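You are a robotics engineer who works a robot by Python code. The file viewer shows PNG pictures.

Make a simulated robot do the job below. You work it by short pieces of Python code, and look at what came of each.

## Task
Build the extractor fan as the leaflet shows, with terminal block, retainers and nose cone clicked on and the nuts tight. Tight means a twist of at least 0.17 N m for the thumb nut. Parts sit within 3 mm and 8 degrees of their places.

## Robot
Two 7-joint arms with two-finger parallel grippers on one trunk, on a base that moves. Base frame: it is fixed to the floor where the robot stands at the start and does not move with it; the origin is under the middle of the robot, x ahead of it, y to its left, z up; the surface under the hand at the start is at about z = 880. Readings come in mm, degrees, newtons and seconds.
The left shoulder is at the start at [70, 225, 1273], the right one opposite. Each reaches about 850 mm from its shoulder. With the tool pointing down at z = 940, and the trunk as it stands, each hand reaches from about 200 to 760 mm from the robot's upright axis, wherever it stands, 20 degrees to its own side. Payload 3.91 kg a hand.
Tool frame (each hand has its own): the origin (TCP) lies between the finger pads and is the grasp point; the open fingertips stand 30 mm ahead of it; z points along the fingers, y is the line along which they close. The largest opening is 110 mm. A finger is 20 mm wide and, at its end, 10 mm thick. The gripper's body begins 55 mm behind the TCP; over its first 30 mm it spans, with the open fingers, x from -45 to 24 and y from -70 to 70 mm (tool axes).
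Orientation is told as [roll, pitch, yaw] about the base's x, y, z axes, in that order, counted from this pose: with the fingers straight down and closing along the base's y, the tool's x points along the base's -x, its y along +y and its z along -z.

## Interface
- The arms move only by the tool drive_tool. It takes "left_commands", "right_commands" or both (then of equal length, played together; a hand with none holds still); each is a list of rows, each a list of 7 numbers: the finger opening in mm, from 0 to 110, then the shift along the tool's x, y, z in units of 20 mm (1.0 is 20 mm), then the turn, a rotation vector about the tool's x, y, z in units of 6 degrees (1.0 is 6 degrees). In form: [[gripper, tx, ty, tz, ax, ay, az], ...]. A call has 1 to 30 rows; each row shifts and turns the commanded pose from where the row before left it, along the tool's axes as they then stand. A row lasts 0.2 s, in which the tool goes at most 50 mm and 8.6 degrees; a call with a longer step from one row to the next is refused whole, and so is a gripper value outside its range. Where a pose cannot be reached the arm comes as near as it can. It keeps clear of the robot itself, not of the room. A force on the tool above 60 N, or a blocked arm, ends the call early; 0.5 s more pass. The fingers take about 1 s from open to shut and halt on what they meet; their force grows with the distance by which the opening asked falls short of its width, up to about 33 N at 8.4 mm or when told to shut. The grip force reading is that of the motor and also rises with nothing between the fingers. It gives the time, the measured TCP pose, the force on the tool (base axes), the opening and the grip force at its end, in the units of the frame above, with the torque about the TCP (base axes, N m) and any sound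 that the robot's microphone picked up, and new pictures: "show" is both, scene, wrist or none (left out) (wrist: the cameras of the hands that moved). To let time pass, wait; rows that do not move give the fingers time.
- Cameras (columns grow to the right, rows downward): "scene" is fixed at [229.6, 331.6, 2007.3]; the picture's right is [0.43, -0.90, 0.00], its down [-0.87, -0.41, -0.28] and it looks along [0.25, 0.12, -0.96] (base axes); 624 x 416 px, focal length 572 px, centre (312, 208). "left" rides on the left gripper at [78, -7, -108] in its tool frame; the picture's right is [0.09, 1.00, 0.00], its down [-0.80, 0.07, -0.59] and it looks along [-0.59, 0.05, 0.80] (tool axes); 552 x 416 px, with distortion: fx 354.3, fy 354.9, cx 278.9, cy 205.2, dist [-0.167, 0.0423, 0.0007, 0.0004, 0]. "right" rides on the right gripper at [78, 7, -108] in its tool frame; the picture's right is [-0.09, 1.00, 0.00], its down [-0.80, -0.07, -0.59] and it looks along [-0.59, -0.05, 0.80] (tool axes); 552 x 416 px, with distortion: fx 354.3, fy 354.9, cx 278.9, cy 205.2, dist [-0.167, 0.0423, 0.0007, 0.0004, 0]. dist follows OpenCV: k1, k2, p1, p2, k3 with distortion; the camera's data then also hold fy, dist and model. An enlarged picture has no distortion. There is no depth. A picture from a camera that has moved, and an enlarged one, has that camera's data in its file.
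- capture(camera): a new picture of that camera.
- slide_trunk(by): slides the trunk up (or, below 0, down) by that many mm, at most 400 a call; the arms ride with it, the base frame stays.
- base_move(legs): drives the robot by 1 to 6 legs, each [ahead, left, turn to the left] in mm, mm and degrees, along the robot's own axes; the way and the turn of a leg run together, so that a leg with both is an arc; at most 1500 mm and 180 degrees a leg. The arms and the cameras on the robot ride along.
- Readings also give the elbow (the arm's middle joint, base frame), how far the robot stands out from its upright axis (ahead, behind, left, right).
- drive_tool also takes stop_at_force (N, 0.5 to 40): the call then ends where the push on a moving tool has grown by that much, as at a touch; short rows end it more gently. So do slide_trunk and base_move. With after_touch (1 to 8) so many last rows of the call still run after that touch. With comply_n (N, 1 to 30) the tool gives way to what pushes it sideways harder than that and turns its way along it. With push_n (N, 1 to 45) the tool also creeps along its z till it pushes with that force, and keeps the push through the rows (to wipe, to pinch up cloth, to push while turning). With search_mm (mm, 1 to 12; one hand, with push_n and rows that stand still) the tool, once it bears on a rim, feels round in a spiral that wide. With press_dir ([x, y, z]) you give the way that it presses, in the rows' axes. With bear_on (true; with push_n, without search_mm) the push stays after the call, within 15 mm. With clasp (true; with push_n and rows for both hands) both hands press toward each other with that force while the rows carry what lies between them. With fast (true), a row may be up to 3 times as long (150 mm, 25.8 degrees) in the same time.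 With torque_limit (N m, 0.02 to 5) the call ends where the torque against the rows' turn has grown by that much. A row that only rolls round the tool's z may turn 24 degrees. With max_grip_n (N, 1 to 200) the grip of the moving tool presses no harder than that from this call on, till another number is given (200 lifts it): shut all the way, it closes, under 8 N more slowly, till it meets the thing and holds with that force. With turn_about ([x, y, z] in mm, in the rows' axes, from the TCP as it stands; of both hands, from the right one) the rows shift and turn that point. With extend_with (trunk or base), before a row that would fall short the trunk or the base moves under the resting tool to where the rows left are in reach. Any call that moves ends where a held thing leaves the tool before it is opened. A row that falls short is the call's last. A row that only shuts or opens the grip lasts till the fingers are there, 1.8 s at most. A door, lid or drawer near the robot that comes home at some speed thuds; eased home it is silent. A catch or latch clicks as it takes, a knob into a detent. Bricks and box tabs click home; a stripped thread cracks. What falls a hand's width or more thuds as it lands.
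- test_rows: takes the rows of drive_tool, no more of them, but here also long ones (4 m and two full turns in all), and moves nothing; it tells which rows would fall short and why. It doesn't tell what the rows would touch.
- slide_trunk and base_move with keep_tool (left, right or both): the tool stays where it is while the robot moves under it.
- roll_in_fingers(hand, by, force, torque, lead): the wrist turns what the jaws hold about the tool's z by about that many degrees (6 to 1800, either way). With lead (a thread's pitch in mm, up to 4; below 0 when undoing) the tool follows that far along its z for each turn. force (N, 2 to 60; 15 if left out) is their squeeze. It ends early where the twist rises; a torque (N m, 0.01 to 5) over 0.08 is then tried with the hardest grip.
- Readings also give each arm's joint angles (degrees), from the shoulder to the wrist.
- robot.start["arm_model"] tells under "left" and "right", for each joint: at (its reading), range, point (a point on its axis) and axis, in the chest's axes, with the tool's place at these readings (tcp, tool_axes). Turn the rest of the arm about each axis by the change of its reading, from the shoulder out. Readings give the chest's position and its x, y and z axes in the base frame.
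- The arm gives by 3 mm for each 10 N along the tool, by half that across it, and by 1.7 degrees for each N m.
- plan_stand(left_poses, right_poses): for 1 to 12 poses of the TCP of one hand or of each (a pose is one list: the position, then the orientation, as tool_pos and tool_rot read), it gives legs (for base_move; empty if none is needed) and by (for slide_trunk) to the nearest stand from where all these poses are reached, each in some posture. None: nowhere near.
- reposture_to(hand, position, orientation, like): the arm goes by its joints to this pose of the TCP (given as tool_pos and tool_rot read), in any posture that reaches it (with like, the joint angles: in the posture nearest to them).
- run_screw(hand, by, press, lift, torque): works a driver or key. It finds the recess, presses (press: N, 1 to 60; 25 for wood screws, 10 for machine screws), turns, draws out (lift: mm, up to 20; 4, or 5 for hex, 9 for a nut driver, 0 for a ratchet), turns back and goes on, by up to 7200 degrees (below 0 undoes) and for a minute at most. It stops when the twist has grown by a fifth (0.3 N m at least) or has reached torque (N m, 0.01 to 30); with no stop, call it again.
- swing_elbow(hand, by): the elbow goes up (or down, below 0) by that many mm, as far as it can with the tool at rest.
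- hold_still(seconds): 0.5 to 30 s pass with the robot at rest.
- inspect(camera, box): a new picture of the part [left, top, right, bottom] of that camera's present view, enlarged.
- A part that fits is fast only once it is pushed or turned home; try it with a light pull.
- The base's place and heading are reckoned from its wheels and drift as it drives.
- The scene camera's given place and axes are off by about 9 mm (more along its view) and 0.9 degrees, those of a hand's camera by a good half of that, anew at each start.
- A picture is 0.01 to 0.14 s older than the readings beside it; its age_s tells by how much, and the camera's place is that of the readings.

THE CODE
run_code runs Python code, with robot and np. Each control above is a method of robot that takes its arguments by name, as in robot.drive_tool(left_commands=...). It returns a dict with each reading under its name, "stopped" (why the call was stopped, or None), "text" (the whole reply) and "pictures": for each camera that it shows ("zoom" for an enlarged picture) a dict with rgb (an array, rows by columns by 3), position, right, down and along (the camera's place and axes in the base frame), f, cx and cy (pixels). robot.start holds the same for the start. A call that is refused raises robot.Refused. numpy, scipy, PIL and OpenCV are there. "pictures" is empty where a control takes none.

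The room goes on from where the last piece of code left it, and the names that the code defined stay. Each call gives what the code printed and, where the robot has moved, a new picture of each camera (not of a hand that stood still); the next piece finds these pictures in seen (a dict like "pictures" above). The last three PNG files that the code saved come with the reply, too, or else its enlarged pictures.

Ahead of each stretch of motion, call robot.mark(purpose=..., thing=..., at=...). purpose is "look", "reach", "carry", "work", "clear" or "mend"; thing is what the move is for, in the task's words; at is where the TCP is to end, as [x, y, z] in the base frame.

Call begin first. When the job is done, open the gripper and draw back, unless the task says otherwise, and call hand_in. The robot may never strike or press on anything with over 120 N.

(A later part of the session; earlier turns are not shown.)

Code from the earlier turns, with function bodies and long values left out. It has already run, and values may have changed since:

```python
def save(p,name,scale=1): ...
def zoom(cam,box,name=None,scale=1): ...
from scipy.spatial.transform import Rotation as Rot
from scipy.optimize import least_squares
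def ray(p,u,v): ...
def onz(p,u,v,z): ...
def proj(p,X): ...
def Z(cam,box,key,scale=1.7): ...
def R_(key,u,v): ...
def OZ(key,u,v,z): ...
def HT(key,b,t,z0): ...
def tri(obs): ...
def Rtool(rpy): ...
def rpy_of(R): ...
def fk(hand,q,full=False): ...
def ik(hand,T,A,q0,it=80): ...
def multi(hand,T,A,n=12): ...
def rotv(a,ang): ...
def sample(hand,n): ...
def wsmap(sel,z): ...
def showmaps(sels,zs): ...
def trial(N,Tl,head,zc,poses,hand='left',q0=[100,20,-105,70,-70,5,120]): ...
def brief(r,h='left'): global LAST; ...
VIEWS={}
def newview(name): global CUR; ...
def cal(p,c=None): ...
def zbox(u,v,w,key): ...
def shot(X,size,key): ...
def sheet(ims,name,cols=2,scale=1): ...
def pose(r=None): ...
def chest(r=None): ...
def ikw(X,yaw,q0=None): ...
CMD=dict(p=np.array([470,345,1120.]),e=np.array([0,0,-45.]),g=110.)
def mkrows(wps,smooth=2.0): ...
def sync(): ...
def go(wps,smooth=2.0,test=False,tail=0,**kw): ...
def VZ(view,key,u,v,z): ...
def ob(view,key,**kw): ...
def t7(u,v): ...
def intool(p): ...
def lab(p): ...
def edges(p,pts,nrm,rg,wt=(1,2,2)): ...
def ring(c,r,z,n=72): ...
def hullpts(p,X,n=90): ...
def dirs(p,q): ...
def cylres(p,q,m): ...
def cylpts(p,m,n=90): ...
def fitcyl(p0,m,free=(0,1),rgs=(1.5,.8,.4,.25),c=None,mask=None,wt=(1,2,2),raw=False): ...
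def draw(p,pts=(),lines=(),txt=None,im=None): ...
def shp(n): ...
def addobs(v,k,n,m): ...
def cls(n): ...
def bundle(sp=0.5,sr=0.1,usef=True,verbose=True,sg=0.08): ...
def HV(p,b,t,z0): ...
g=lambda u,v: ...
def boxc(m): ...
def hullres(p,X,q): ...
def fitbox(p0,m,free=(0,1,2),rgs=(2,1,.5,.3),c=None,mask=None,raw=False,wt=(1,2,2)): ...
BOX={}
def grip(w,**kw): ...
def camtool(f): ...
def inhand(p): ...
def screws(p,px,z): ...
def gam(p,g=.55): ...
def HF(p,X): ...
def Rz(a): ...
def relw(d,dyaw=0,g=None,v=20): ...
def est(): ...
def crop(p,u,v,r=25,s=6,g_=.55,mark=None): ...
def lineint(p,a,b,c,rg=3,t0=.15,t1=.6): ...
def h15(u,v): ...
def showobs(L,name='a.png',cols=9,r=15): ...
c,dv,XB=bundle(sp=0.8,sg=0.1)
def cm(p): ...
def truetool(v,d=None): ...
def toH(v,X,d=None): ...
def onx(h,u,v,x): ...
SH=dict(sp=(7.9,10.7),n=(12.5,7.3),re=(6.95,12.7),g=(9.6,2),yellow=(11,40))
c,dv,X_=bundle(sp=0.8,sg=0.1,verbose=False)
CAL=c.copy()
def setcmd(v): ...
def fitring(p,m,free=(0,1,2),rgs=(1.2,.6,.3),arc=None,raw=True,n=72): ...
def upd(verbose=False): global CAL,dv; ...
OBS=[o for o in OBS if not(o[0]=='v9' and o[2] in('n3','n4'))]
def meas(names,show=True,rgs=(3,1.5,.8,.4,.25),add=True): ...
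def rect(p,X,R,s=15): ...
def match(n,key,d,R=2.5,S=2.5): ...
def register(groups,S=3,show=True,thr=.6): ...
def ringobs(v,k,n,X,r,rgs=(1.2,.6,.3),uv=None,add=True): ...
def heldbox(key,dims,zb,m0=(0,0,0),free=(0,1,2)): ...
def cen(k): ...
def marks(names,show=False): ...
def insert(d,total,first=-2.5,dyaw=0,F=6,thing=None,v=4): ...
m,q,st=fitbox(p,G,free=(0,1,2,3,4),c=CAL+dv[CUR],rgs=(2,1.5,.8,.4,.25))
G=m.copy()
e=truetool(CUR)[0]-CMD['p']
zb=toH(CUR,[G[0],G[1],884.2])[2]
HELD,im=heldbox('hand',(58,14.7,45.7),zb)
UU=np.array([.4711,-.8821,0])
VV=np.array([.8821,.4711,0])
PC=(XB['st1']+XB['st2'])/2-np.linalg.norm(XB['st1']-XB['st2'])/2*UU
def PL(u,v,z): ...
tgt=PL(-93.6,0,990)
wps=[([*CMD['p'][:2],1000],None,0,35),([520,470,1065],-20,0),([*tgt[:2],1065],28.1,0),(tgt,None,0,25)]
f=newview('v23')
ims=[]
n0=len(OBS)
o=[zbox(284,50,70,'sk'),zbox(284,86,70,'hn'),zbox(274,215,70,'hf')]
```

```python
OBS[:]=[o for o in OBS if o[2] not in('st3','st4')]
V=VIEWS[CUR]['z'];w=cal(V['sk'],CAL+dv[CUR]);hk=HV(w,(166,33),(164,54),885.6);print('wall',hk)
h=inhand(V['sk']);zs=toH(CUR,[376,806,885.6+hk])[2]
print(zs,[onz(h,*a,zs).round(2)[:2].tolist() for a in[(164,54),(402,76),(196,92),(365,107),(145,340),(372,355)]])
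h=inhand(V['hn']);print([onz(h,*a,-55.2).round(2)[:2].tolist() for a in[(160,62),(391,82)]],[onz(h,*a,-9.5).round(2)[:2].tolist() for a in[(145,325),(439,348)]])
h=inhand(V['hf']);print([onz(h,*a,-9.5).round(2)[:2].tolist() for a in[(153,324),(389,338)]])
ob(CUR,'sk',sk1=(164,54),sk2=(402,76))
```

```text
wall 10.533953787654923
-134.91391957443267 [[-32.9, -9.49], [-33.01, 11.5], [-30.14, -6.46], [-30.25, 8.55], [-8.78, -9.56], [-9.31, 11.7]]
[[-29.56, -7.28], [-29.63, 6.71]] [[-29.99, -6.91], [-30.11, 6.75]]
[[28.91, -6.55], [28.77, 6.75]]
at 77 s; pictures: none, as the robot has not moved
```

```python
setcmd(CUR);CMD['e'][2]=28.08
w=relw([-.1,1.25,-68],v=22);w2=(w[0]+[0,0,-8],None,None,5)
robot.mark(purpose='carry',thing='grey unit',at=w2[0].tolist())
r=go([w,w2],smooth=2)
f=newview('v24');print(camtool(f))
ims=[]
for n in('pin1','pin2','pin3'):
    if shot(XB[n],20,n) is not None: ims.append(ringobs(CUR,n,n,XB[n],1.5,(1.2,.6,.25,.15)))
p=zbox(284,80,70,'sk');sheet([gam(p,.6)]+ims,'a.png',2,1)
```

```text
t 78.8 stop: None | pos [374.8, 807.2, 952.8] rot [-0.4, 0.1, 28.0] F [-0.4, 0.4, -0.6] M [0.05, -0.05, 0.0] w 13.0 g 32.8 q [67.4, 70.3, -110.3, 33.8, -57.1, 28.6, 84.1] chest [137.0, 49.3, 1389.3]
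   >> left joints allow a turn about the tool's z of: [270.0, -110.0]
   meas-cmd [-0.5  0.4 -2.2]
(array([374.07075052, 806.22797846, 952.61965292]), array([-0.25320375,  0.10652982, 28.00495022]))
v24 pin1 [456.6  742.97   1.99 910.98] (0.88, 0.023)
v24 pin2 [382.31 745.47   2.   911.01] (0.81, 0.024)
v24 pin3 [417.5  679.74   1.95 910.92] (0.79, 0.052)
at 79 s; pictures: scene, left, a.png
```

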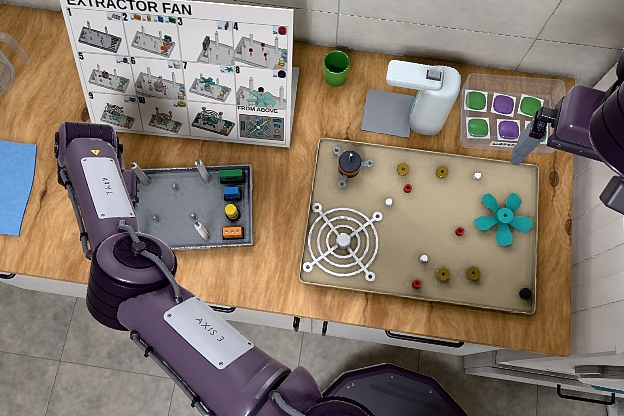

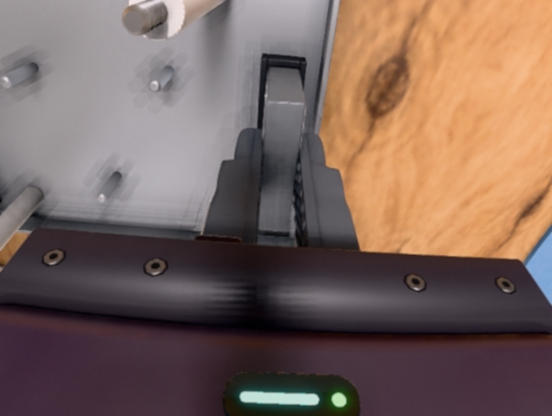

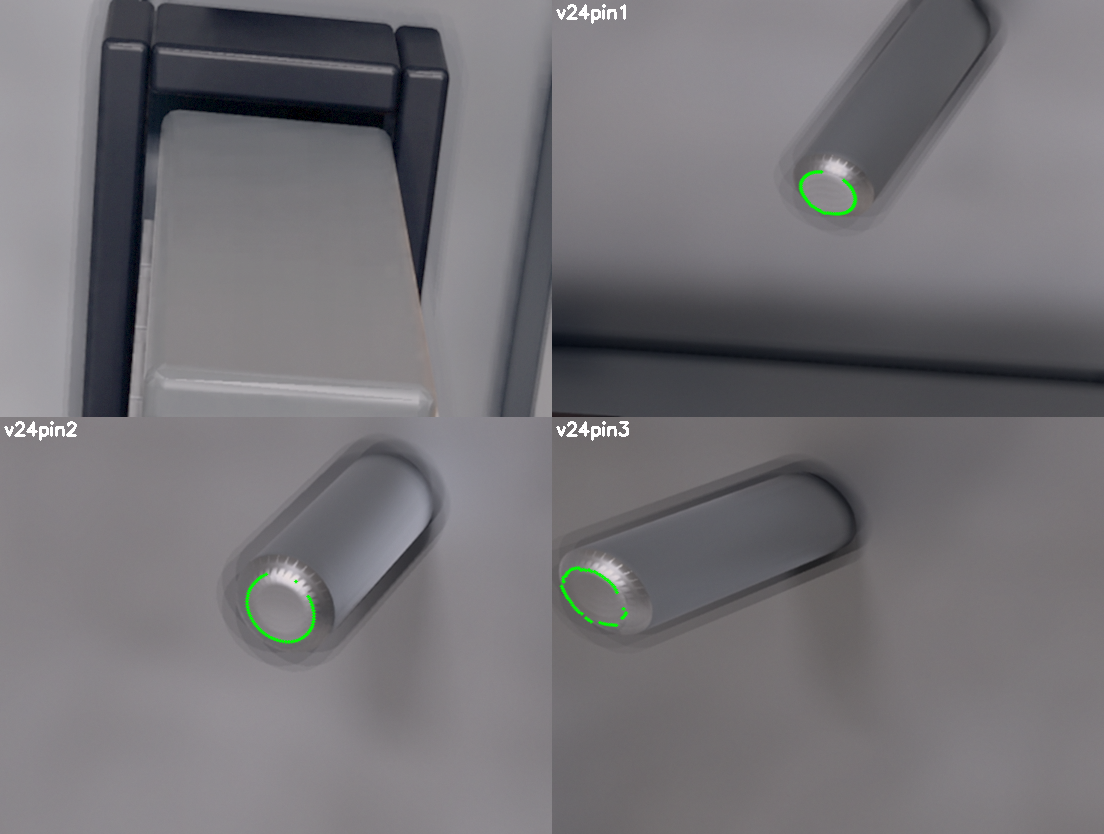

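```python
for n,uv in dict(pin1=(259,243),pin2=(258,240),pin3=(253,237)).items(): ringobs('v23',n,n,XB[n],2.0,(.2,.15),uv)
zbox(135,26,70,'st4');im=ringobs(CUR,'st4','st4',XB['st4'],1.97,(1.2,.6,.25,.15),proj(cal(VIEWS[CUR]['z']['st4']),onz(cal(f),133,21,991.2)))
ob(CUR,'sk',sk1=(102,38),sk2=(450,72));upd();print(XB['sk1'],XB['sk2'],[XB['pin%d'%i].round(2) for i in(1,2,3)])
h=inhand(VIEWS[CUR]['z']['sk']);zs=toH(CUR,XB['sk1'])[2]
print(zs,[onz(h,*a,zs).round(2)[:2].tolist() for a in[(102,38),(450,72),(150,92),(394,113),(84,400),(424,290)]],[onz(h,*a,-55.2).round(2)[:2].tolist() for a in[(162,108),(391,128)]])
sheet([im],'a.png',1,.6)
```

```text
v23 pin1 [457.82 743.75   2.   910.98] (0.85, 0.016)
v23 pin2 [383.55 746.18   2.02 911.01] (0.72, 0.023)
v23 pin3 [418.76 680.22   2.   910.92] (0.54, 0.051)
v24 st4 [335.33 747.99   2.12 991.5 ] (0.82, 0.05)
cal [-0.1   4.68  1.17 -0.07 -0.01 -0.02] true [374.96 806.76 952.8 ] [-0.27  0.08 28.02] true-cmd [-0.36 -0.02 -2.25]
[351.41945701 781.31530928 895.30112422] [341.43250237 799.97509336 895.31362506] [array([457.55, 743.68, 911.23]), array([383.35, 746.05, 911.23]), array([418.4 , 680.35, 911.19])]
-57.59375988485119 [[-32.72, -11.17], [-32.64, 10.11], [-29.86, -8.05], [-29.95, 7.0], [-10.15, -11.05], [-19.3, 10.27]] [[-29.61, -7.24], [-29.68, 6.74]]
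at 79 s; pictures: a.png
```

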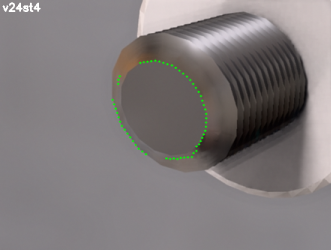

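```python
OBS[:]=[o for o in OBS if o[2]!='st4']
r=insert([0.1,-0.25],-15,first=-1,thing='grey unit')
f=newview('v25');print(camtool(f))
o=[zbox(284,80,70,'sk'),zbox(281,150,230,'hand')];sheet([gam(i) for i in o],'b.png',2,.7)
```

```text
t 80.8 stop: stopped in row 6 (left hand): the force on the tool changed by as much as was asked; the commanded pose now lies on the row's line, as far along as the tool got | pos [375.5, 806.8, 940.1] rot [0.0, -0.1, 28.2] F [-0.1, 0.5, 2.3] M [0.03, 0.02, -0.01] w 13.0 g 33.6 q [64.6, 68.2, -110.1, 31.1, -55.1, 30.2, 85.1] chest [136.7, 48.8, 1389.3]
   >> left joints allow a turn about the tool's z of: [280.0, -100.0]
   >> stopped in row 6 (left hand): the force on the tool changed by as much as was asked; the commanded pose now lies on the row's line, as far along as the tool got
(array([375.34055256, 807.10587699, 941.61586783]), array([-5.90509658e-02, -1.64932382e-02,  2.82154324e+01]))
at 81 s; pictures: scene, left, b.png
```

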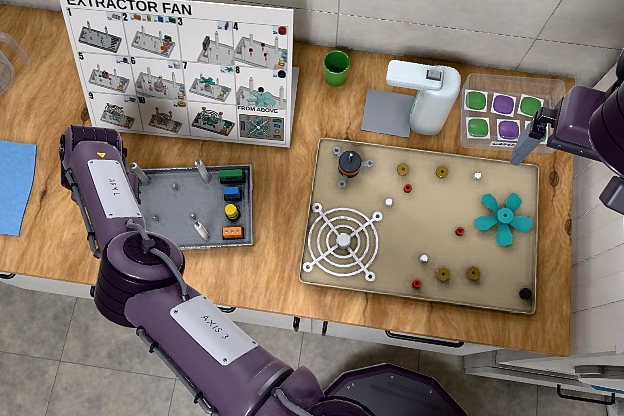

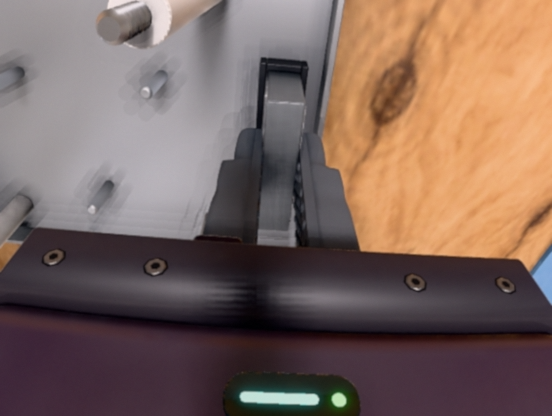

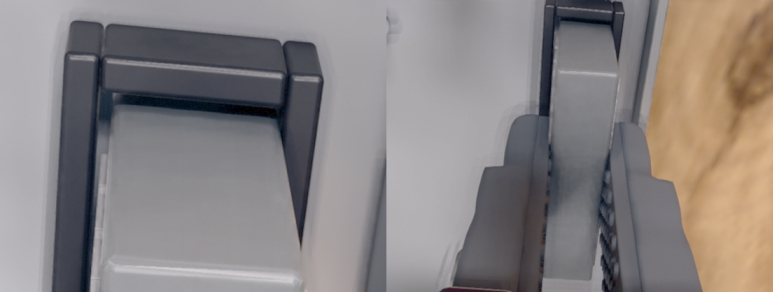

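```python
robot.mark(purpose='clear',thing='grey unit',at=[375.4,806.9,941])
grip(21)
CMD['p']=np.array([375.4,806.9,940.8]);CMD['e']=np.array([0,0,28.15])
X=XB['sp1']
robot.mark(purpose='reach',thing='red spacer',at=[X[0],X[1],960])
wps=[([*CMD['p'][:2],1045],None,21,35),([420,560,1040],10,28),([X[0],X[1],985],-10,28),([X[0],X[1],960],None,28,12)]
go(wps,test=True,smooth=2.5);r=go(wps,smooth=2.5)
f=newview('v26')
meas(['sp1','sp2','n1','n2','re1','gA','gB']);upd();print(toH(CUR,XB['sp1']))
```

```text
t 81.3 stop: None | pos [374.5, 806.3, 939.8] rot [0.0, 0.0, 28.1] F [-0.1, -0.1, -0.8] M [0.02, 0.0, 0.0] w 21.0 g 0.0 q [64.5, 68.3, -110.0, 31.4, -55.1, 30.1, 85.1] chest [137.0, 49.3, 1389.2]
   >> left joints allow a turn about the tool's z of: [280.0, -100.0]
21 rows: every row is in reach
t 86.5 stop: None | pos [487.3, 225.3, 959.3] rot [0.0, -0.2, -9.9] F [-0.1, 0.2, -0.1] M [0.05, 0.0, 0.02] w 27.7 g 0.0 q [75.4, 38.1, -106.3, 108.7, -69.0, -19.2, 141.4] chest [138.2, 47.2, 1391.3]
   >> left joints allow a turn about the tool's z of: [330.0, -30.0]
   meas-cmd [ 0.3  0.4 -0.7]
sp1 [ 2.16 -1.2 ] 7.96 10.58 (np.float64(1.0), 0.021)
sp2 [-0.15  0.27] 7.85 10.86 (np.float64(0.21), 0.054)
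n1 [-0.77 -1.07] 12.59 7.36 (np.float64(0.29), 0.073)
n2 [ 2.39 -1.2 ] 12.49 7.59 (np.float64(0.71), 0.046)
re1 [ 2.44 -1.09] 7.01 12.85 (np.float64(1.0), 0.026)
gA [ 2.02 -1.35] 9.58 2.0 (np.float64(0.61), 0.073)
gB [ 2.2  -1.24] 8.99 2.0 (np.float64(0.53), 0.061)
cal [-0.08  4.61  1.07 -0.06  0.   -0.04] true [488.19 226.11 959.01] [-0.16 -0.18 -9.89] true-cmd [ 1.2   1.23 -0.99]
[ -0.9985243   -1.24306765 -69.30512214]
at 87 s; pictures: scene, left, a.png
```

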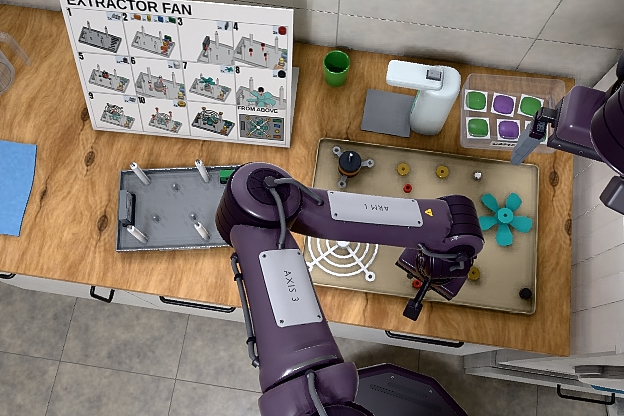

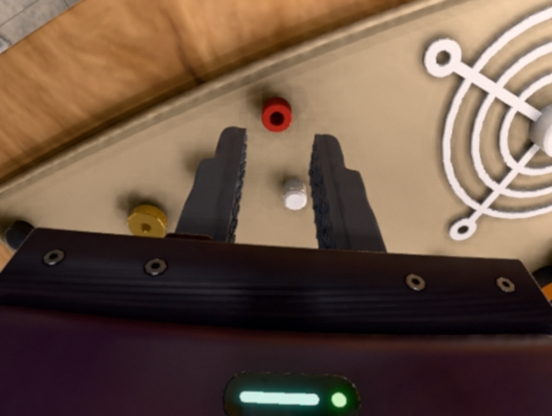

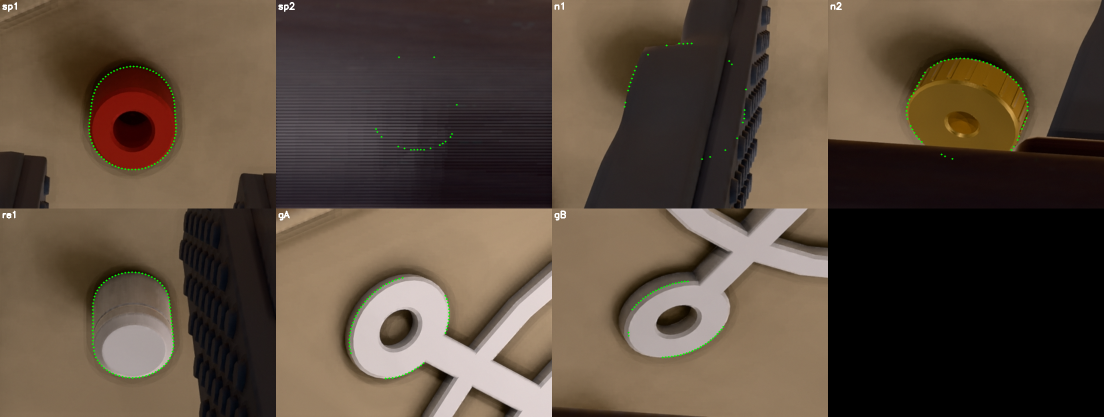

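```python
def pickdown(X,z,g,thing,k=.7,v=14,yaw=None):
    e=truetool(CUR)[0]-CMD['p'];t=np.array([X[0],X[1],z])
    robot.mark(purpose='reach',thing=thing,at=t.tolist())
    return go([(t-k*e,yaw,g,v)])
pickdown(XB['sp1'],917.5,27,'red spacer');r=grip(0)
f=newview('v27');meas(['re1','gA'],show=False);upd()
def heldcyl(r_,hh,zc,key='hand',x0=0):
    "outline of a held round part: near lower arc and far upper arc; depth from the pick, checked by size"
    h=inhand(VIEWS[CUR]['z'][key]);m=[x0,0,r_,zc-hh/2,zc+hh/2];cu=proj(h,[x0,0,zc]);k=h['f']/160
    mask=lambda U:np.abs(U[:,0]-cu[0]+.09*(U[:,1]-cu[1]))<.8*r_*k
    m,q,st=fitcyl(h,m,free=(0,1),raw=True,rgs=(2.5,1.2,.6,.3),mask=mask);print('held',m.round(2),st);return m,draw(h,q,im=gam(h,.7))
print(toH(CUR,XB['sp1']));zbox(280,143,90,'hand')
HELD,im=heldcyl(7.96,10.7,toH(CUR,XB['sp1'])[2]);sheet([im],'a.png',1,1.3)
```

```text
t 87.8 stop: None | pos [486.7, 225.6, 918.1] rot [0.0, -0.2, -9.9] F [0.8, 0.3, 1.1] M [0.0, 0.02, 0.0] w 27.7 g 0.1 q [72.3, 35.9, -109.6, 103.5, -63.3, -21.0, 137.8] chest [138.5, 46.9, 1389.3]
   >> left joints allow a turn about the tool's z of: [320.0, -40.0]
   meas-cmd [ 0.4  1.6 -0.1]
t 88.8 stop: None | pos [487.1, 225.4, 918.4] rot [-0.1, -0.2, -9.9] F [0.3, -0.7, 0.1] M [0.02, -0.02, -0.02] w 14.6 g 33.0 q [72.4, 35.9, -109.6, 103.5, -63.4, -20.9, 137.8] chest [138.4, 47.0, 1389.3]
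   >> left joints allow a turn about the tool's z of: [320.0, -40.0]
re1 [2.45 0.13] 6.72 13.48 (np.float64(0.52), 0.082)
gA [1.51 0.51] 9.46 2.0 (np.float64(0.59), 0.067)
Traceback (most recent call last):
  File "code71", line 6, in <module>
    f=newview('v27');meas(['re1','gA'],show=False);upd()
                                                   ~~~^^
  File "code43", line 13, in upd
    c,dv,X_=bundle(sp=0.8,sg=0.1,verbose=verbose);XB.update(X_);CAL=c.copy();o,R=truetool(CUR)
                                                                                 ~~~~~~~~^^^^^
  File "code36", line 5, in truetool
    w=cal(VIEWS[v]['full'],CAL+(dv[v] if d is None else d));h=inhand(VIEWS[v]['full']);R=cm(w)@cm(h).T
                                ~~^^^
KeyError: 'v27'
at 89 s; pictures: scene, left, 302_zoom.png, 303_zoom.png
```

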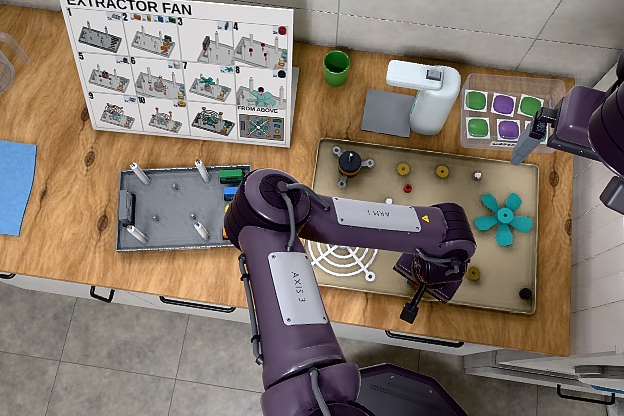

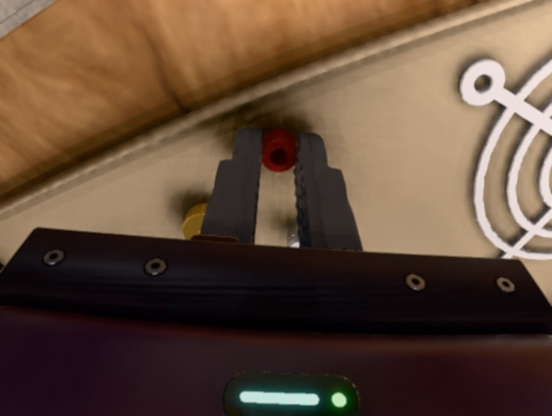

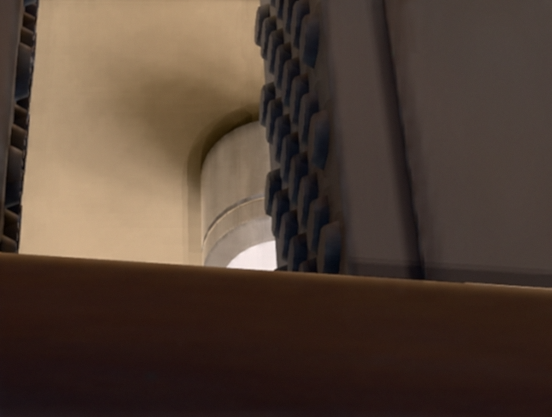

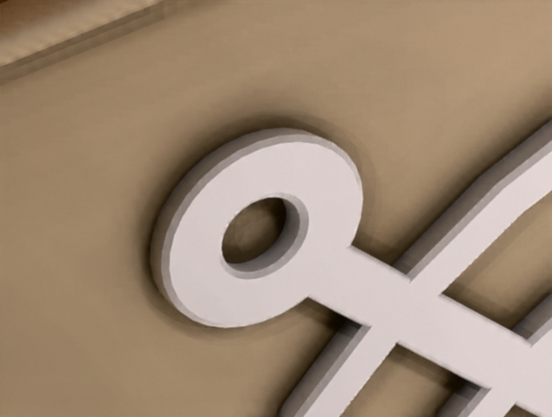

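```python
SH['g']=(9.6,3)
def upd(verbose=False):
    global dv,CAL
    c,dv,X_=bundle(sp=0.8,sg=0.1,verbose=verbose);XB.update(X_);CAL=c.copy()
    if CUR not in dv: dv[CUR]=np.zeros(6);print('no marks')
    o,R=truetool(CUR)
    print('cal',CAL.round(2),'true',o.round(2),Rot.from_matrix(R).as_euler('xyz',degrees=True).round(2),'true-cmd',(o-CMD['p']).round(2))
def heldcyl(r_,hh,zc,key='hand',x0=0,wid=.8):
    h=inhand(VIEWS[CUR]['z'][key]);m=[x0,0,r_,zc-hh/2,zc+hh/2];cu=proj(h,[x0,0,zc]);k=h['f']/160
    mask=lambda U:np.abs(U[:,0]-cu[0]+.09*(U[:,1]-cu[1]))<wid*r_*k
    m,q,st=fitcyl(h,m,free=(0,1),raw=True,rgs=(2.5,1.2,.6,.3),mask=mask)
    s=least_squares(lambda x:cylres(h,q,[x[0],x[1],r_,x[2]-hh/2,x[2]+hh/2]),[m[0],m[1],zc],loss='cauchy',f_scale=.04).x
    print('held',m.round(2),st,'by size',s.round(2));return m,draw(h,q,im=gam(h,.7))
meas(['gA'],show=False);upd()
print(toH(CUR,XB['sp1']),camtool(f));zbox(280,143,90,'hand')
HELD,im=heldcyl(7.96,10.7,889.7-918.2);sheet([im],'a.png',1,1.3)
```

```text
gA [ 0.96 -0.3 ] 9.92 -0.03 (np.float64(0.91), 0.026)
cal [-0.1   4.56  0.97 -0.06  0.01 -0.06] true [488.43 224.95 918.35] [-0.22 -0.18 -9.82] true-cmd [2.09 0.98 0.16]
[ -1.22572047  -0.13675459 -28.52779119] (array([489.44437082, 225.10779767, 918.86507693]), array([-0.19995876, -0.21007368, -9.83684966]))
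held [ -1.07  -0.07   7.96 -33.85 -23.15] (np.float64(0.48), 0.024) by size [ -1.2   -0.08 -28.25]
at 89 s; pictures: a.png
```

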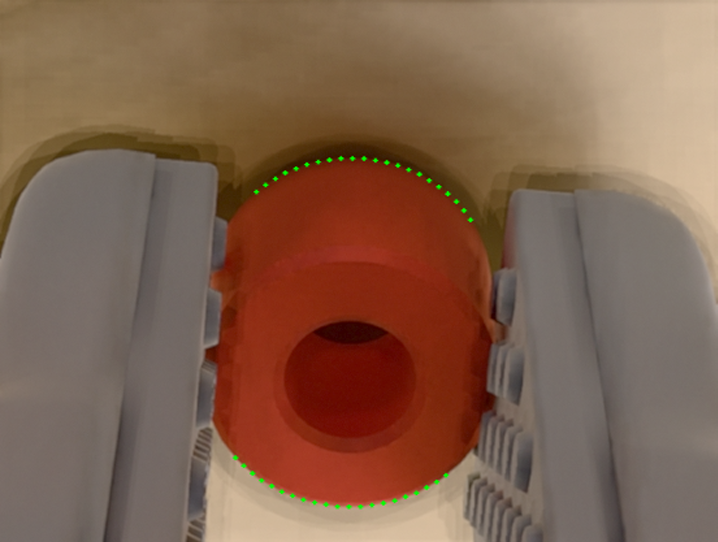

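```python
def carry(X,yaw,held,gap,thing,zfly=1035,lift=None,via=None,vlast=5):
    "held = (x,y,z of its underside) in the hand; X = top of the pin"
    tgt=np.array(X)-Rz(yaw)@held+[0,0,gap];p=CMD['p'].copy();y0=CMD['e'][2]
    robot.mark(purpose='carry',thing=thing,at=tgt.tolist())
    mid=p+(tgt-p)*.5;mid[2]=zfly
    wps=[([*p[:2],lift or p[2]+50],None,None,25)]+(via or [(mid,(y0+yaw)/2,None)])+[([*tgt[:2],zfly],yaw,None),(tgt+[0,0,10],None,None,28),(tgt,None,None,vlast)]
    return go(wps,smooth=2.5)
HELD=np.array([-1.13,-.07,-34.0])
CMD['p']+=.5*(truetool(CUR)[0]-CMD['p'])
r=carry(XB['pin2'],28.1,HELD,4,'red spacer')
f=newview('v28')
RAD=dict(oo=2.85,st=1.97,pin=2.0)
def marks(names,rgs=(2,1,.5,.25,.15)):
    ims=[]
    for n in names:
        r_=RAD[cls(n)];p=shot(XB[n],20,n)
        if p is None: print(n,'not in view');continue
        pc=cal(p);pc['_lab']=lab(p);best=None
        for dx in np.arange(-2.4,2.5,.8):
            for dy in np.arange(-2.4,2.5,.8):
                try: m,q,st=fitring(pc,[XB[n][0]+dx,XB[n][1]+dy,r_,XB[n][2]],free=(0,1),rgs=(.6,.25),n=36)
                except Exception: continue
                if best is None or st[0]-st[1]*2>best[0]: best=(st[0]-st[1]*2,m)
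        if best is None: continue
        m,q,st=fitring(pc,best[1],rgs=(.2,.12));good=st[0]>.6 and abs(m[2]-r_)<.12
        print(n,(m[:2]-XB[n][:2]).round(2),round(m[2],2),st,good)
        OBS[:]=[o for o in OBS if not(o[0]==CUR and o[2]==n)]
        if good: OBS.append((CUR,n,n,*proj(pc,[m[0],m[1],m[3]])))
        ims.append(draw(p,q,txt=n))
    return ims
import warnings;warnings.filterwarnings('ignore')
XB['st4']=np.array([336.4,749.1,991.2])
ims=marks(['pin1','pin3','st4','st1'])
register(dict(sk=['sk1','sk2']),thr=.6,show=False)
p=zbox(280,128,110,'hand');sheet([gam(p,.7)]+ims,'a.png',3,.8)
```

```text
t 94.1 stop: None | pos [382.6, 744.9, 949.9] rot [0.2, 0.0, 27.9] F [0.2, -1.0, 0.4] M [0.0, 0.03, 0.0] w 14.6 g 33.7 q [73.7, 81.3, -110.9, 60.8, -55.4, 14.5, 95.1] chest [136.7, 48.8, 1390.8]
   >> left joints allow a turn about the tool's z of: [270.0, -80.0]
   meas-cmd [-1.5 -1.8  0.7]
pin1 [-0.04  1.52] 2.03 (0.33, 0.067) False
pin3 [-0.82  0.36] 1.98 (0.85, 0.009) True
st4 [-0.92  0.11] 1.97 (1.0, 0.011) True
st1 not in view
sk1 0.23 [2.7 0.2] | sk2 0.22 [1.1 2.3] |
at 94 s; pictures: scene, left, a.png
```

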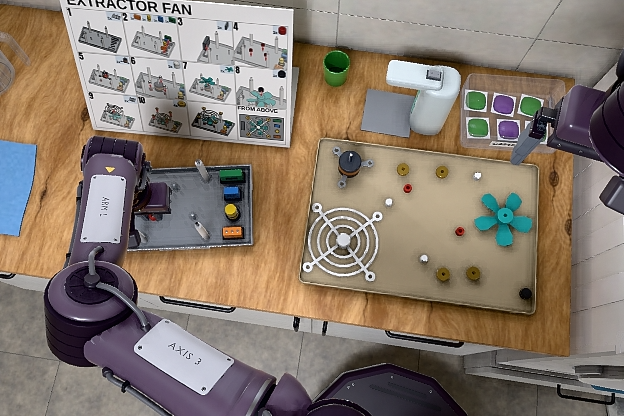

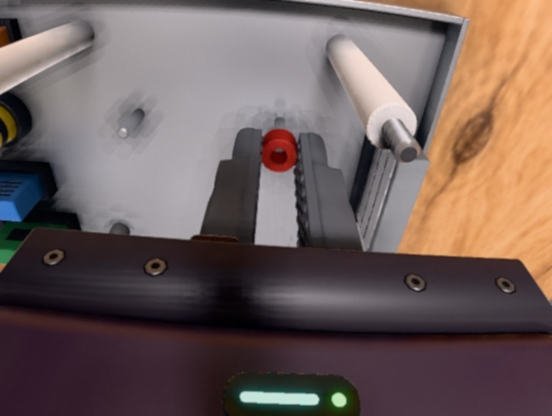

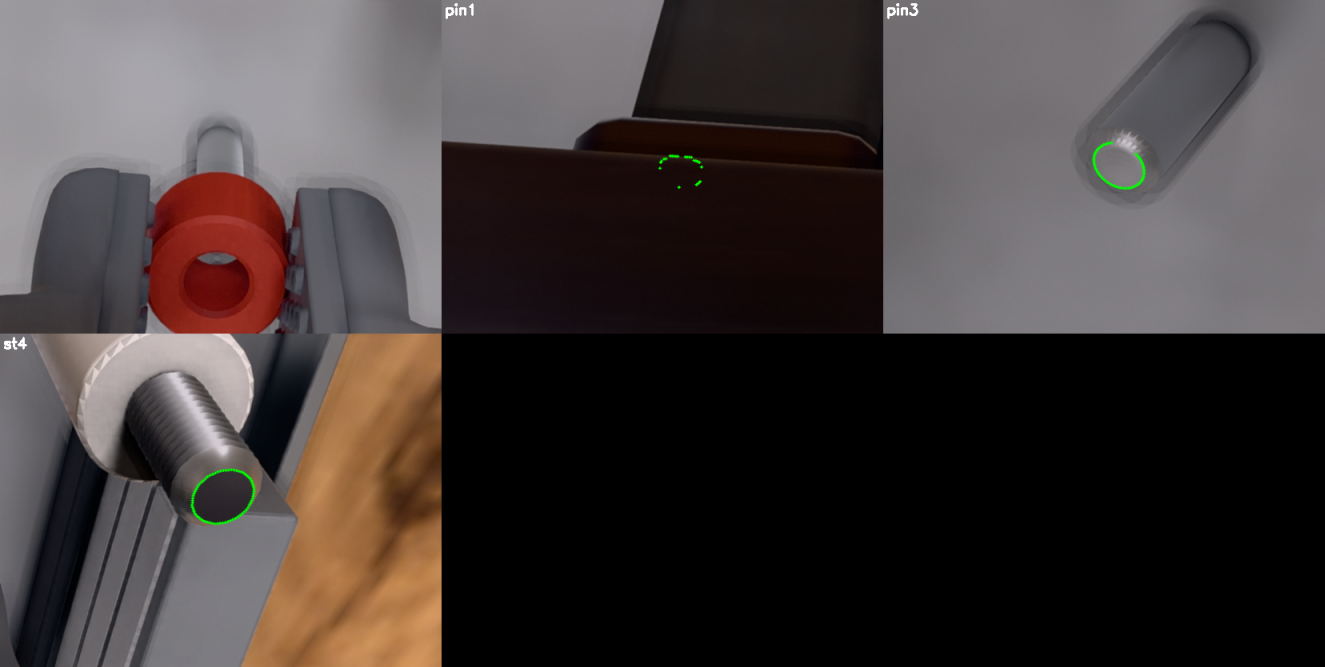

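```python
ringobs('v24','st4','st4',XB['st4'],1.97,(.25,.12),(273,181));upd()
def pinfoot(n,key='hand',zf=885.6):
    h=inhand(VIEWS[CUR]['z'][key]);X=toH(CUR,[*XB[n][:2],zf]);m=[X[0],X[1],3,X[2],X[2]+25];vb=proj(h,[X[0],X[1],X[2]+7])[1]
    m,q,st=fitcyl(h,m,free=(0,1),raw=True,rgs=(.6,.4,.25),mask=lambda U:U[:,1]<vb);print('foot',m.round(2),st,'model',X.round(2));return draw(h,q,im=gam(h,.7))
im=pinfoot('pin2')
zbox(280,143,90,'h2');m,im2=heldcyl(7.96,10.7,-28.4,'h2',x0=-1.1)
print(toH(CUR,XB['pin2'])-HELD);sheet([im,im2],'a.png',2)
```

```text
v24 st4 [336.11 748.47   1.99 991.2 ] (1.0, 0.011)
cal [-0.1   4.55  0.93 -0.06  0.02 -0.07] true [382.91 745.   949.49] [ 0.06 -0.06 27.9 ] true-cmd [-1.21 -1.67  0.24]
foot [  0.83   0.48   3.   -63.89 -38.89] (np.float64(0.34), 0.056) model [  0.61   0.89 -63.89]
held [ -1.15  -0.08   7.96 -33.75 -23.05] (np.float64(0.48), 0.013) by size [ -1.1   -0.08 -28.49]
[ 1.76290685  0.98201399 -4.29085627]
at 94 s; pictures: a.png
```

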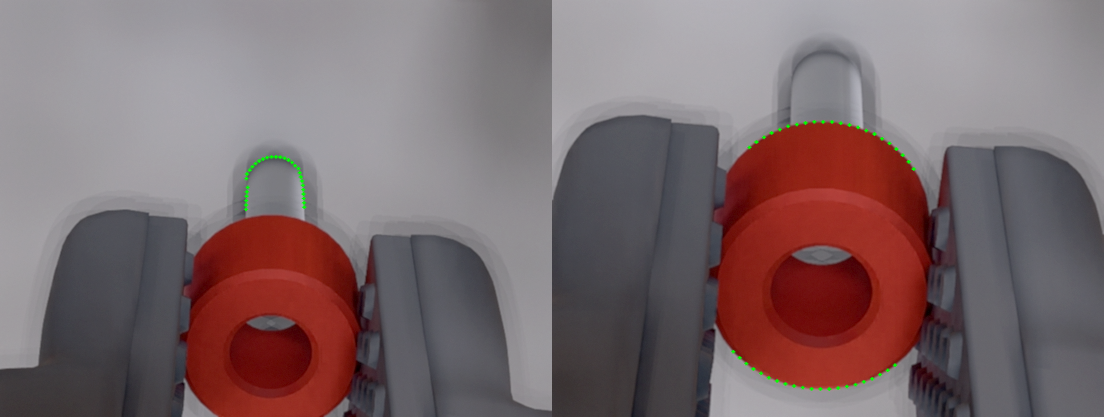

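```python
r=insert([1.8,0.7],-32,first=-2,thing='red spacer',F=5,v=4.5)
f=newview('v29');print(camtool(f))
sheet([gam(zbox(280,143,110,'h2'),.7)],'b.png',1,.8)
```

```text
t 96.8 stop: stopped in row 10 (left hand): the force on the tool changed by as much as was asked; the commanded pose now lies on the row's line, as far along as the tool got | pos [383.6, 747.2, 920.5] rot [0.1, -0.1, 27.9] F [0.9, 0.6, 1.4] M [0.02, -0.07, -0.01] w 14.6 g 32.8 q [68.1, 77.4, -111.4, 56.4, -49.9, 17.6, 97.1] chest [136.9, 48.5, 1390.8]
   >> left joints allow a turn about the tool's z of: [280.0, -80.0]
   >> stopped in row 10 (left hand): the force on the tool changed by as much as was asked; the commanded pose now lies on the row's line, as far along as the tool got
(array([383.44186383, 747.60791757, 920.02019129]), array([ 0.20471534, -0.07124897, 27.89087939]))
at 97 s; pictures: scene, left, b.png
```

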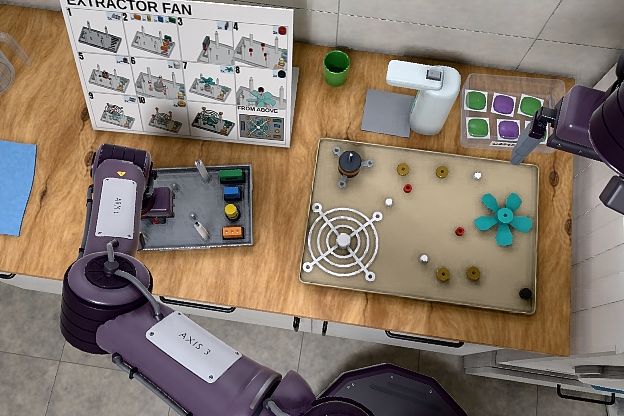

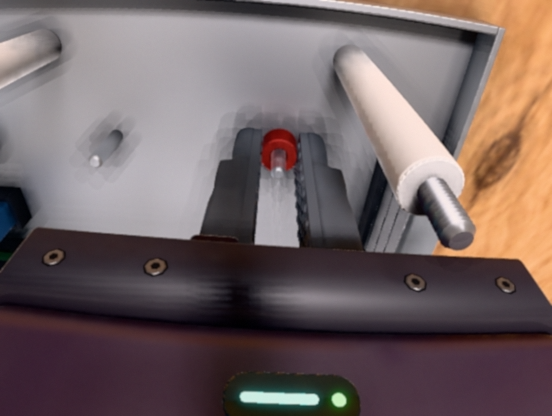

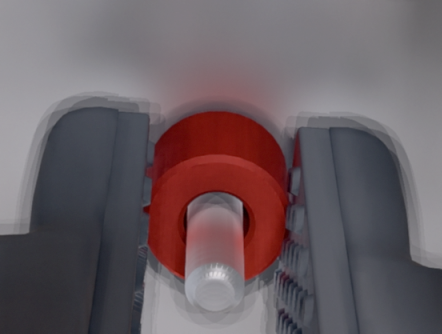

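```python
marks(['pin2','pin3','st4']);upd()
def fetch(X,yaw,g,thing,zh=960,zfly=1035,rel=None,done=None,via=None):
    o=truetool(CUR)[0];CMD['p']=o.copy();CMD['e'][:2]=0
    robot.mark(purpose='clear',thing=done,at=o.tolist());grip(rel)
    robot.mark(purpose='reach',thing=thing,at=[X[0],X[1],zh])
    t=np.array([X[0],X[1],zh]);mid=o+(t-o)*.5;mid[2]=zfly
    wps=[([*o[:2],o[2]+20],None,None,20),([*o[:2],zfly+5],None,None,40)]+(via or [(mid,(yaw+CMD['e'][2])/2,g)])+[(t+[0,0,28],yaw,g),(t,None,g,12)]
    return go(wps,smooth=2.5)
r=fetch(XB['sp2'],-10,28,'red spacer',rel=23,done='red spacer')
f=newview('v30')
meas(['sp2','sp3','n3','n4','re2']);upd();print(toH(CUR,XB['sp2']))
```

```text
pin2 [-0.21  0.9 ] 1.98 (0.83, 0.016) True
pin3 [-0.66  1.44] 1.97 (0.94, 0.024) True
st4 [0.04 1.29] 1.97 (0.99, 0.016) True
cal [-0.04  4.41  0.87 -0.1  -0.   -0.08] true [383.44 746.62 920.37] [ 0.14 -0.13 27.92] true-cmd [-0.16 -0.58 -0.13]
t 97.8 stop: None | pos [383.1, 747.2, 920.5] rot [0.1, 0.0, 27.9] F [0.2, -0.9, 0.0] M [0.01, -0.01, -0.03] w 23.3 g 0.1 q [68.1, 77.3, -111.4, 56.4, -49.9, 17.7, 97.1] chest [136.9, 48.5, 1390.8]
   >> left joints allow a turn about the tool's z of: [280.0, -80.0]
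t 102.6 stop: None | pos [624.0, 188.9, 961.3] rot [0.0, 0.2, -9.6] F [-0.2, 0.0, 0.2] M [-0.04, -0.02, 0.0] w 27.6 g 0.0 q [76.8, 18.5, -102.1, 74.1, -71.0, -7.8, 128.6] chest [140.1, 46.4, 1392.2]
   >> left joints allow a turn about the tool's z of: [320.0, -50.0]
   meas-cmd [2.2 1.8 1.3]
sp2 [-1.58 -0.86] 7.95 10.74 (np.float64(1.0), 0.011)
sp3 [-1.86 -1.18] 7.95 10.67 (np.float64(1.0), 0.016)
n3 [-1.72 -0.95] 12.42 8.0 (np.float64(0.87), 0.046)
n4 [-0.01 -0.43] 12.36 8.01 (np.float64(0.59), 0.057)
re2 [-1.75 -1.24] 6.98 12.78 (np.float64(0.61), 0.029)
cal [-0.01  4.47  0.99 -0.11 -0.02 -0.05] true [625.44 188.87 960.44] [-0.08  0.19 -9.63] true-cmd [3.62 1.76 0.44]
[ -3.12867026  -2.41335833 -70.7190244 ]
at 103 s; pictures: scene, left, a.png
```

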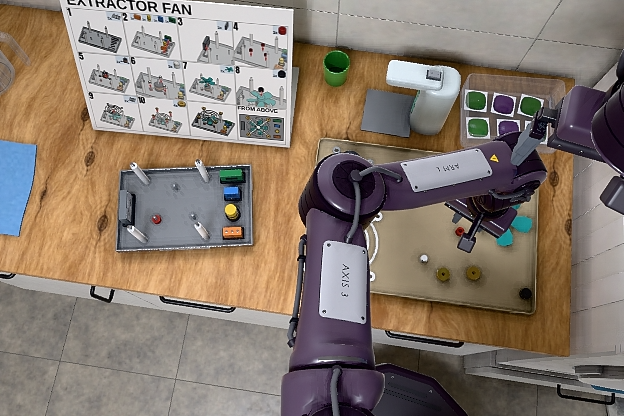

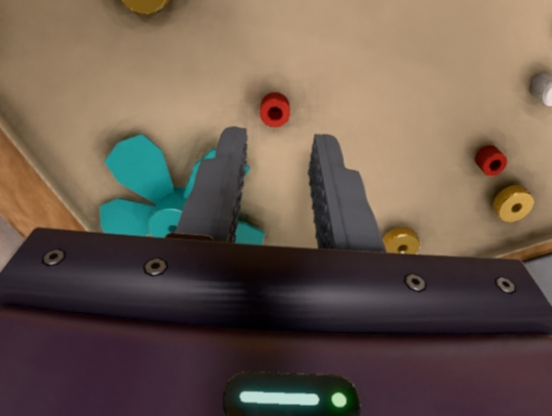

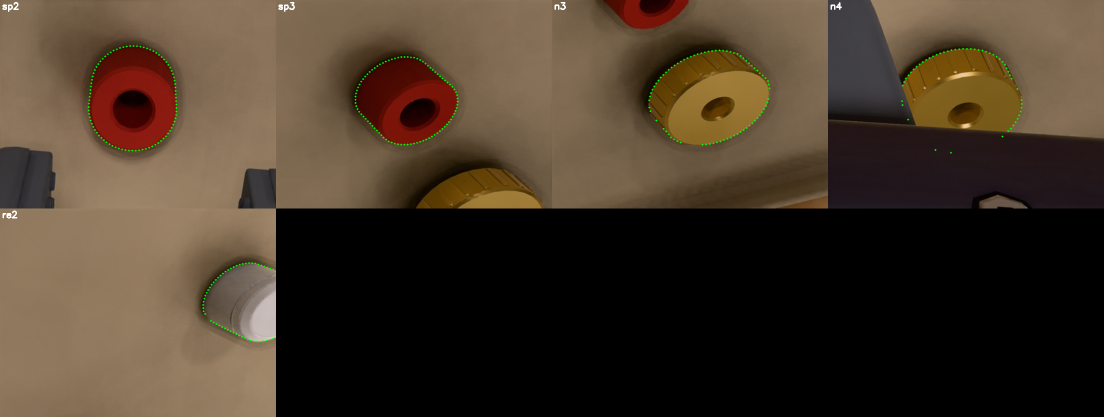

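```python
pickdown(XB['sp2'],917.5,27,'red spacer',k=.85);r=grip(0)
f=newview('v31');meas(['sp3','n3'],show=False);upd()
zc=toH(CUR,XB['sp2'])[2];print(toH(CUR,XB['sp2']));zbox(280,143,90,'hand')
m,im=heldcyl(7.96,10.7,zc);HELD=np.array([m[0],m[1],zc-5.6])
assert 13.5<LAST['left_grip_width']<15.5 and abs(m[0])<4
CMD['p']=truetool(CUR)[0].copy()
r=carry(XB['pin3'],28.1,HELD,4,'red spacer')
f=newview('v32');ims=marks(['pin2','st4','st1','oo1','oo2','oo3']);upd()
zbox(280,128,110,'hand');im=pinfoot('pin3');zbox(280,143,90,'h2');m,im2=heldcyl(7.96,10.7,zc,'h2',x0=HELD[0])
print(toH(CUR,XB['pin3'])-HELD);sheet([im,im2],'a.png',2)
```

```text
t 104.1 stop: None | pos [620.6, 188.5, 917.6] rot [0.0, 0.2, -9.6] F [0.3, -0.4, 0.1] M [-0.01, 0.04, 0.04] w 27.6 g 0.0 q [73.6, 16.2, -105.6, 69.4, -65.7, -7.9, 126.6] chest [139.2, 46.0, 1390.6]
   >> left joints allow a turn about the tool's z of: [320.0, -60.0]
   meas-cmd [2.  3.  0.5]
t 105.1 stop: None | pos [620.7, 188.0, 917.8] rot [-0.1, 0.3, -9.6] F [0.1, -0.1, 0.0] M [0.01, -0.02, 0.01] w 14.7 g 33.7 q [73.6, 16.2, -105.5, 69.4, -65.8, -7.9, 126.6] chest [139.2, 46.0, 1390.6]
   >> left joints allow a turn about the tool's z of: [320.0, -60.0]
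sp3 [ 0.8  -0.32] 7.99 10.93 (np.float64(1.0), 0.044)
n3 [1.49 0.32] 12.3 8.57 (np.float64(0.52), 0.055)
cal [-0.01  4.44  0.97 -0.11 -0.01 -0.06] true [621.92 187.29 917.56] [-0.2   0.27 -9.63] true-cmd [3.29 1.83 0.44]
[  0.03122653  -0.28827626 -27.84009566]
held [-5.900e-01  3.000e-02  7.960e+00 -3.319e+01 -2.249e+01] (np.float64(0.48), 0.076) by size [ -1.02  -0.05 -26.96]
t 109.7 stop: None | pos [415.8, 680.0, 947.9] rot [0.2, 0.0, 28.4] F [0.4, 0.2, -0.2] M [0.0, 0.0, 0.02] w 14.7 g 33.1 q [72.8, 81.9, -106.8, 73.9, -56.5, 6.2, 105.2] chest [137.4, 48.2, 1393.7]
   >> left joints allow a turn about the tool's z of: [280.0, -70.0]
   meas-cmd [-3.1 -0.9 -0.1]
pin2 [0.98 0.66] 2.02 (0.78, 0.021) True
st4 not in view
st1 [0.72 0.29] 1.97 (1.0, 0.011) True
oo1 [0.01 0.28] 2.98 (0.85, 0.032) False
oo2 [0.03 0.31] 2.98 (0.88, 0.038) False
oo3 [0.01 0.28] 2.97 (0.9, 0.034) False
cal [-0.01  4.45  0.95 -0.09 -0.01 -0.06] true [415.88 679.76 948.08] [1.60e-01 2.00e-02 2.83e+01] true-cmd [-3.03 -1.1   0.03]
foot [  2.79  -0.55   3.   -62.48 -37.48] (np.float64(0.3), 0.053) model [  2.68  -0.6  -62.48]
held [ -0.6    0.     7.96 -33.19 -22.49] (np.float64(0.48), 0.046) by size [ -0.9   -0.03 -27.27]
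[ 3.25882339 -0.55467547 -3.96460098]
at 110 s; pictures: scene, left, a.png
```

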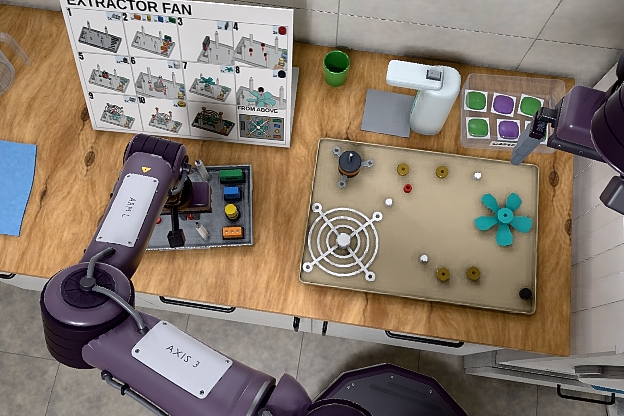

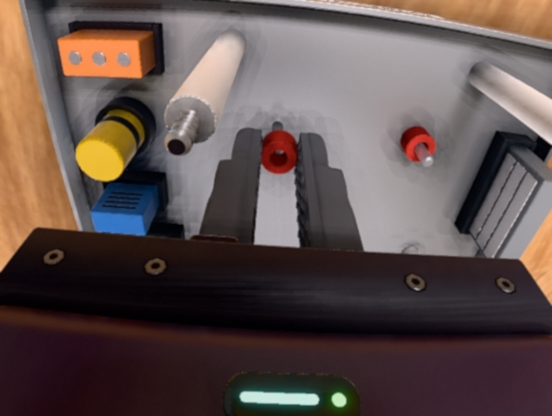

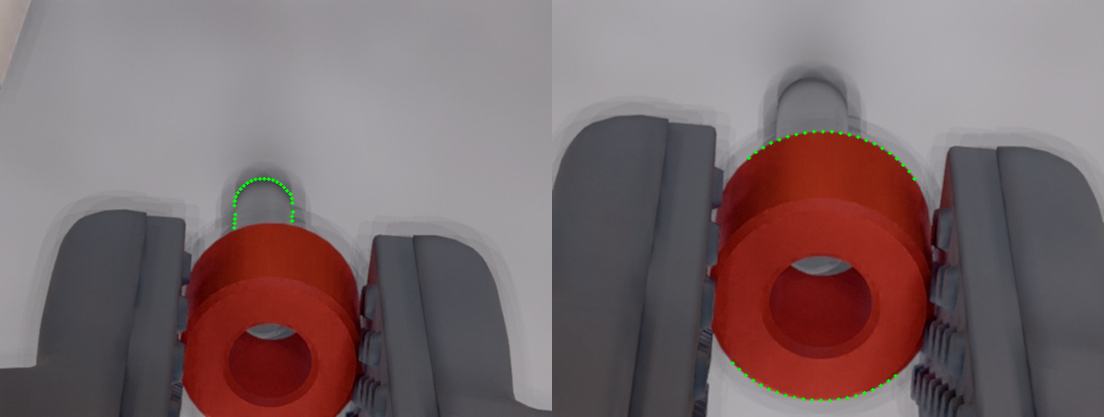

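```python
r=insert([3.35,-0.55],-31.5,first=-1.5,thing='red spacer',F=5,v=4.5)
f=newview('v33');print(camtool(f))
sheet([gam(zbox(280,143,110,'h2'),.7)],'b.png',1,.7)
```

```text
t 112.4 stop: stopped in row 10 (left hand): the force on the tool changed by as much as was asked; the commanded pose now lies on the row's line, as far along as the tool got | pos [419.6, 680.8, 919.2] rot [0.2, 0.1, 28.4] F [-1.8, -0.1, 0.7] M [0.02, 0.0, 0.02] w 14.7 g 33.2 q [68.5, 77.7, -107.5, 69.2, -52.0, 8.2, 106.0] chest [137.1, 48.2, 1393.7]
   >> left joints allow a turn about the tool's z of: [280.0, -70.0]
   >> stopped in row 10 (left hand): the force on the tool changed by as much as was asked; the commanded pose now lies on the row's line, as far along as the tool got
(array([419.39303942, 680.31303892, 919.2237603 ]), array([ 0.1478142 ,  0.06625996, 28.25629711]))
at 112 s; pictures: scene, left, b.png
```

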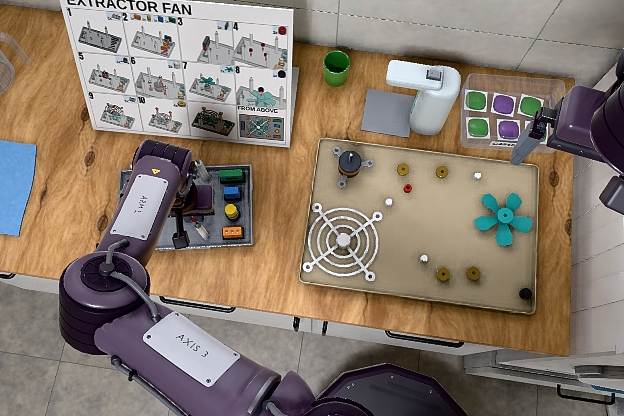

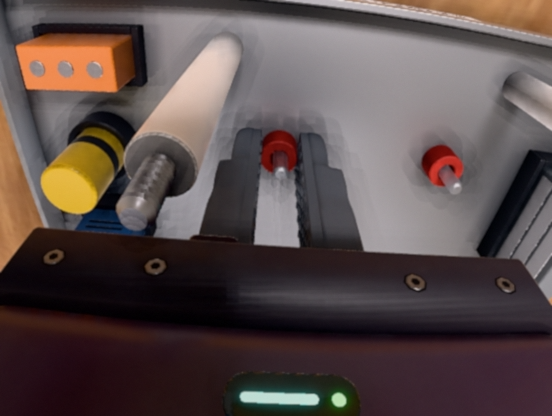

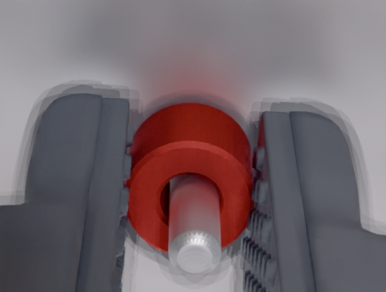

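```python
marks(['pin3','pin2','st1']);upd()
r=fetch(XB['sp3']-[2,1,0],0,27,'red spacer',rel=23,done='red spacer')
f=newview('v34')
meas(['sp3','n3','n4','re2']);upd();print(toH(CUR,XB['sp3']))
shot([654,445,915],110,'motor');XB['re3']=np.array([746,200,890.6]);shot(XB['re3'],30,'re3');
```

```text
pin3 [-0.17 -0.27] 2.0 (0.92, 0.025) True
pin2 [-0.14 -0.25] 2.01 (0.76, 0.036) True
st1 [-0.13 -0.39] 2.01 (0.96, 0.017) True
cal [-0.01  4.49  0.99 -0.09 -0.01 -0.06] true [419.54 680.58 919.19] [ 0.13  0.07 28.26] true-cmd [-0.06 -0.22 -0.01]
t 113.2 stop: None | pos [419.0, 679.5, 918.6] rot [0.2, 0.1, 28.3] F [-0.1, 0.4, 0.3] M [0.0, 0.0, 0.03] w 22.9 g 0.1 q [68.5, 77.8, -107.5, 69.4, -52.0, 8.1, 106.1] chest [137.6, 48.2, 1393.7]
   >> left joints allow a turn about the tool's z of: [280.0, -70.0]
t 117.1 stop: None | pos [657.9, 315.1, 960.1] rot [0.0, 0.1, 0.0] F [-0.2, 0.3, 0.1] M [0.0, 0.01, -0.02] w 26.7 g 0.0 q [76.5, 29.3, -99.8, 66.1, -70.2, -4.4, 119.6] chest [138.9, 46.9, 1391.6]
   >> left joints allow a turn about the tool's z of: [310.0, -60.0]
   meas-cmd [-1.2 -0.1  0.1]
sp3 [-0.78 -0.18] 7.97 10.81 (np.float64(1.0), 0.013)
n3 [-0.95 -0.01] 12.85 6.72 (np.float64(0.46), 0.06)
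n4 [ 0.85 -0.38] 12.44 7.79 (np.float64(0.37), 0.038)
re2 [-0.8  -0.11] 6.99 12.77 (np.float64(1.0), 0.023)
cal [-0.01  4.51  1.02 -0.09 -0.02 -0.05] true [659.22 315.27 960.61] [-0.01  0.11 -0.08] true-cmd [0.15 0.09 0.61]
[  1.93616044   0.87657107 -70.77504777]
at 117 s; pictures: scene, left, a.png
```

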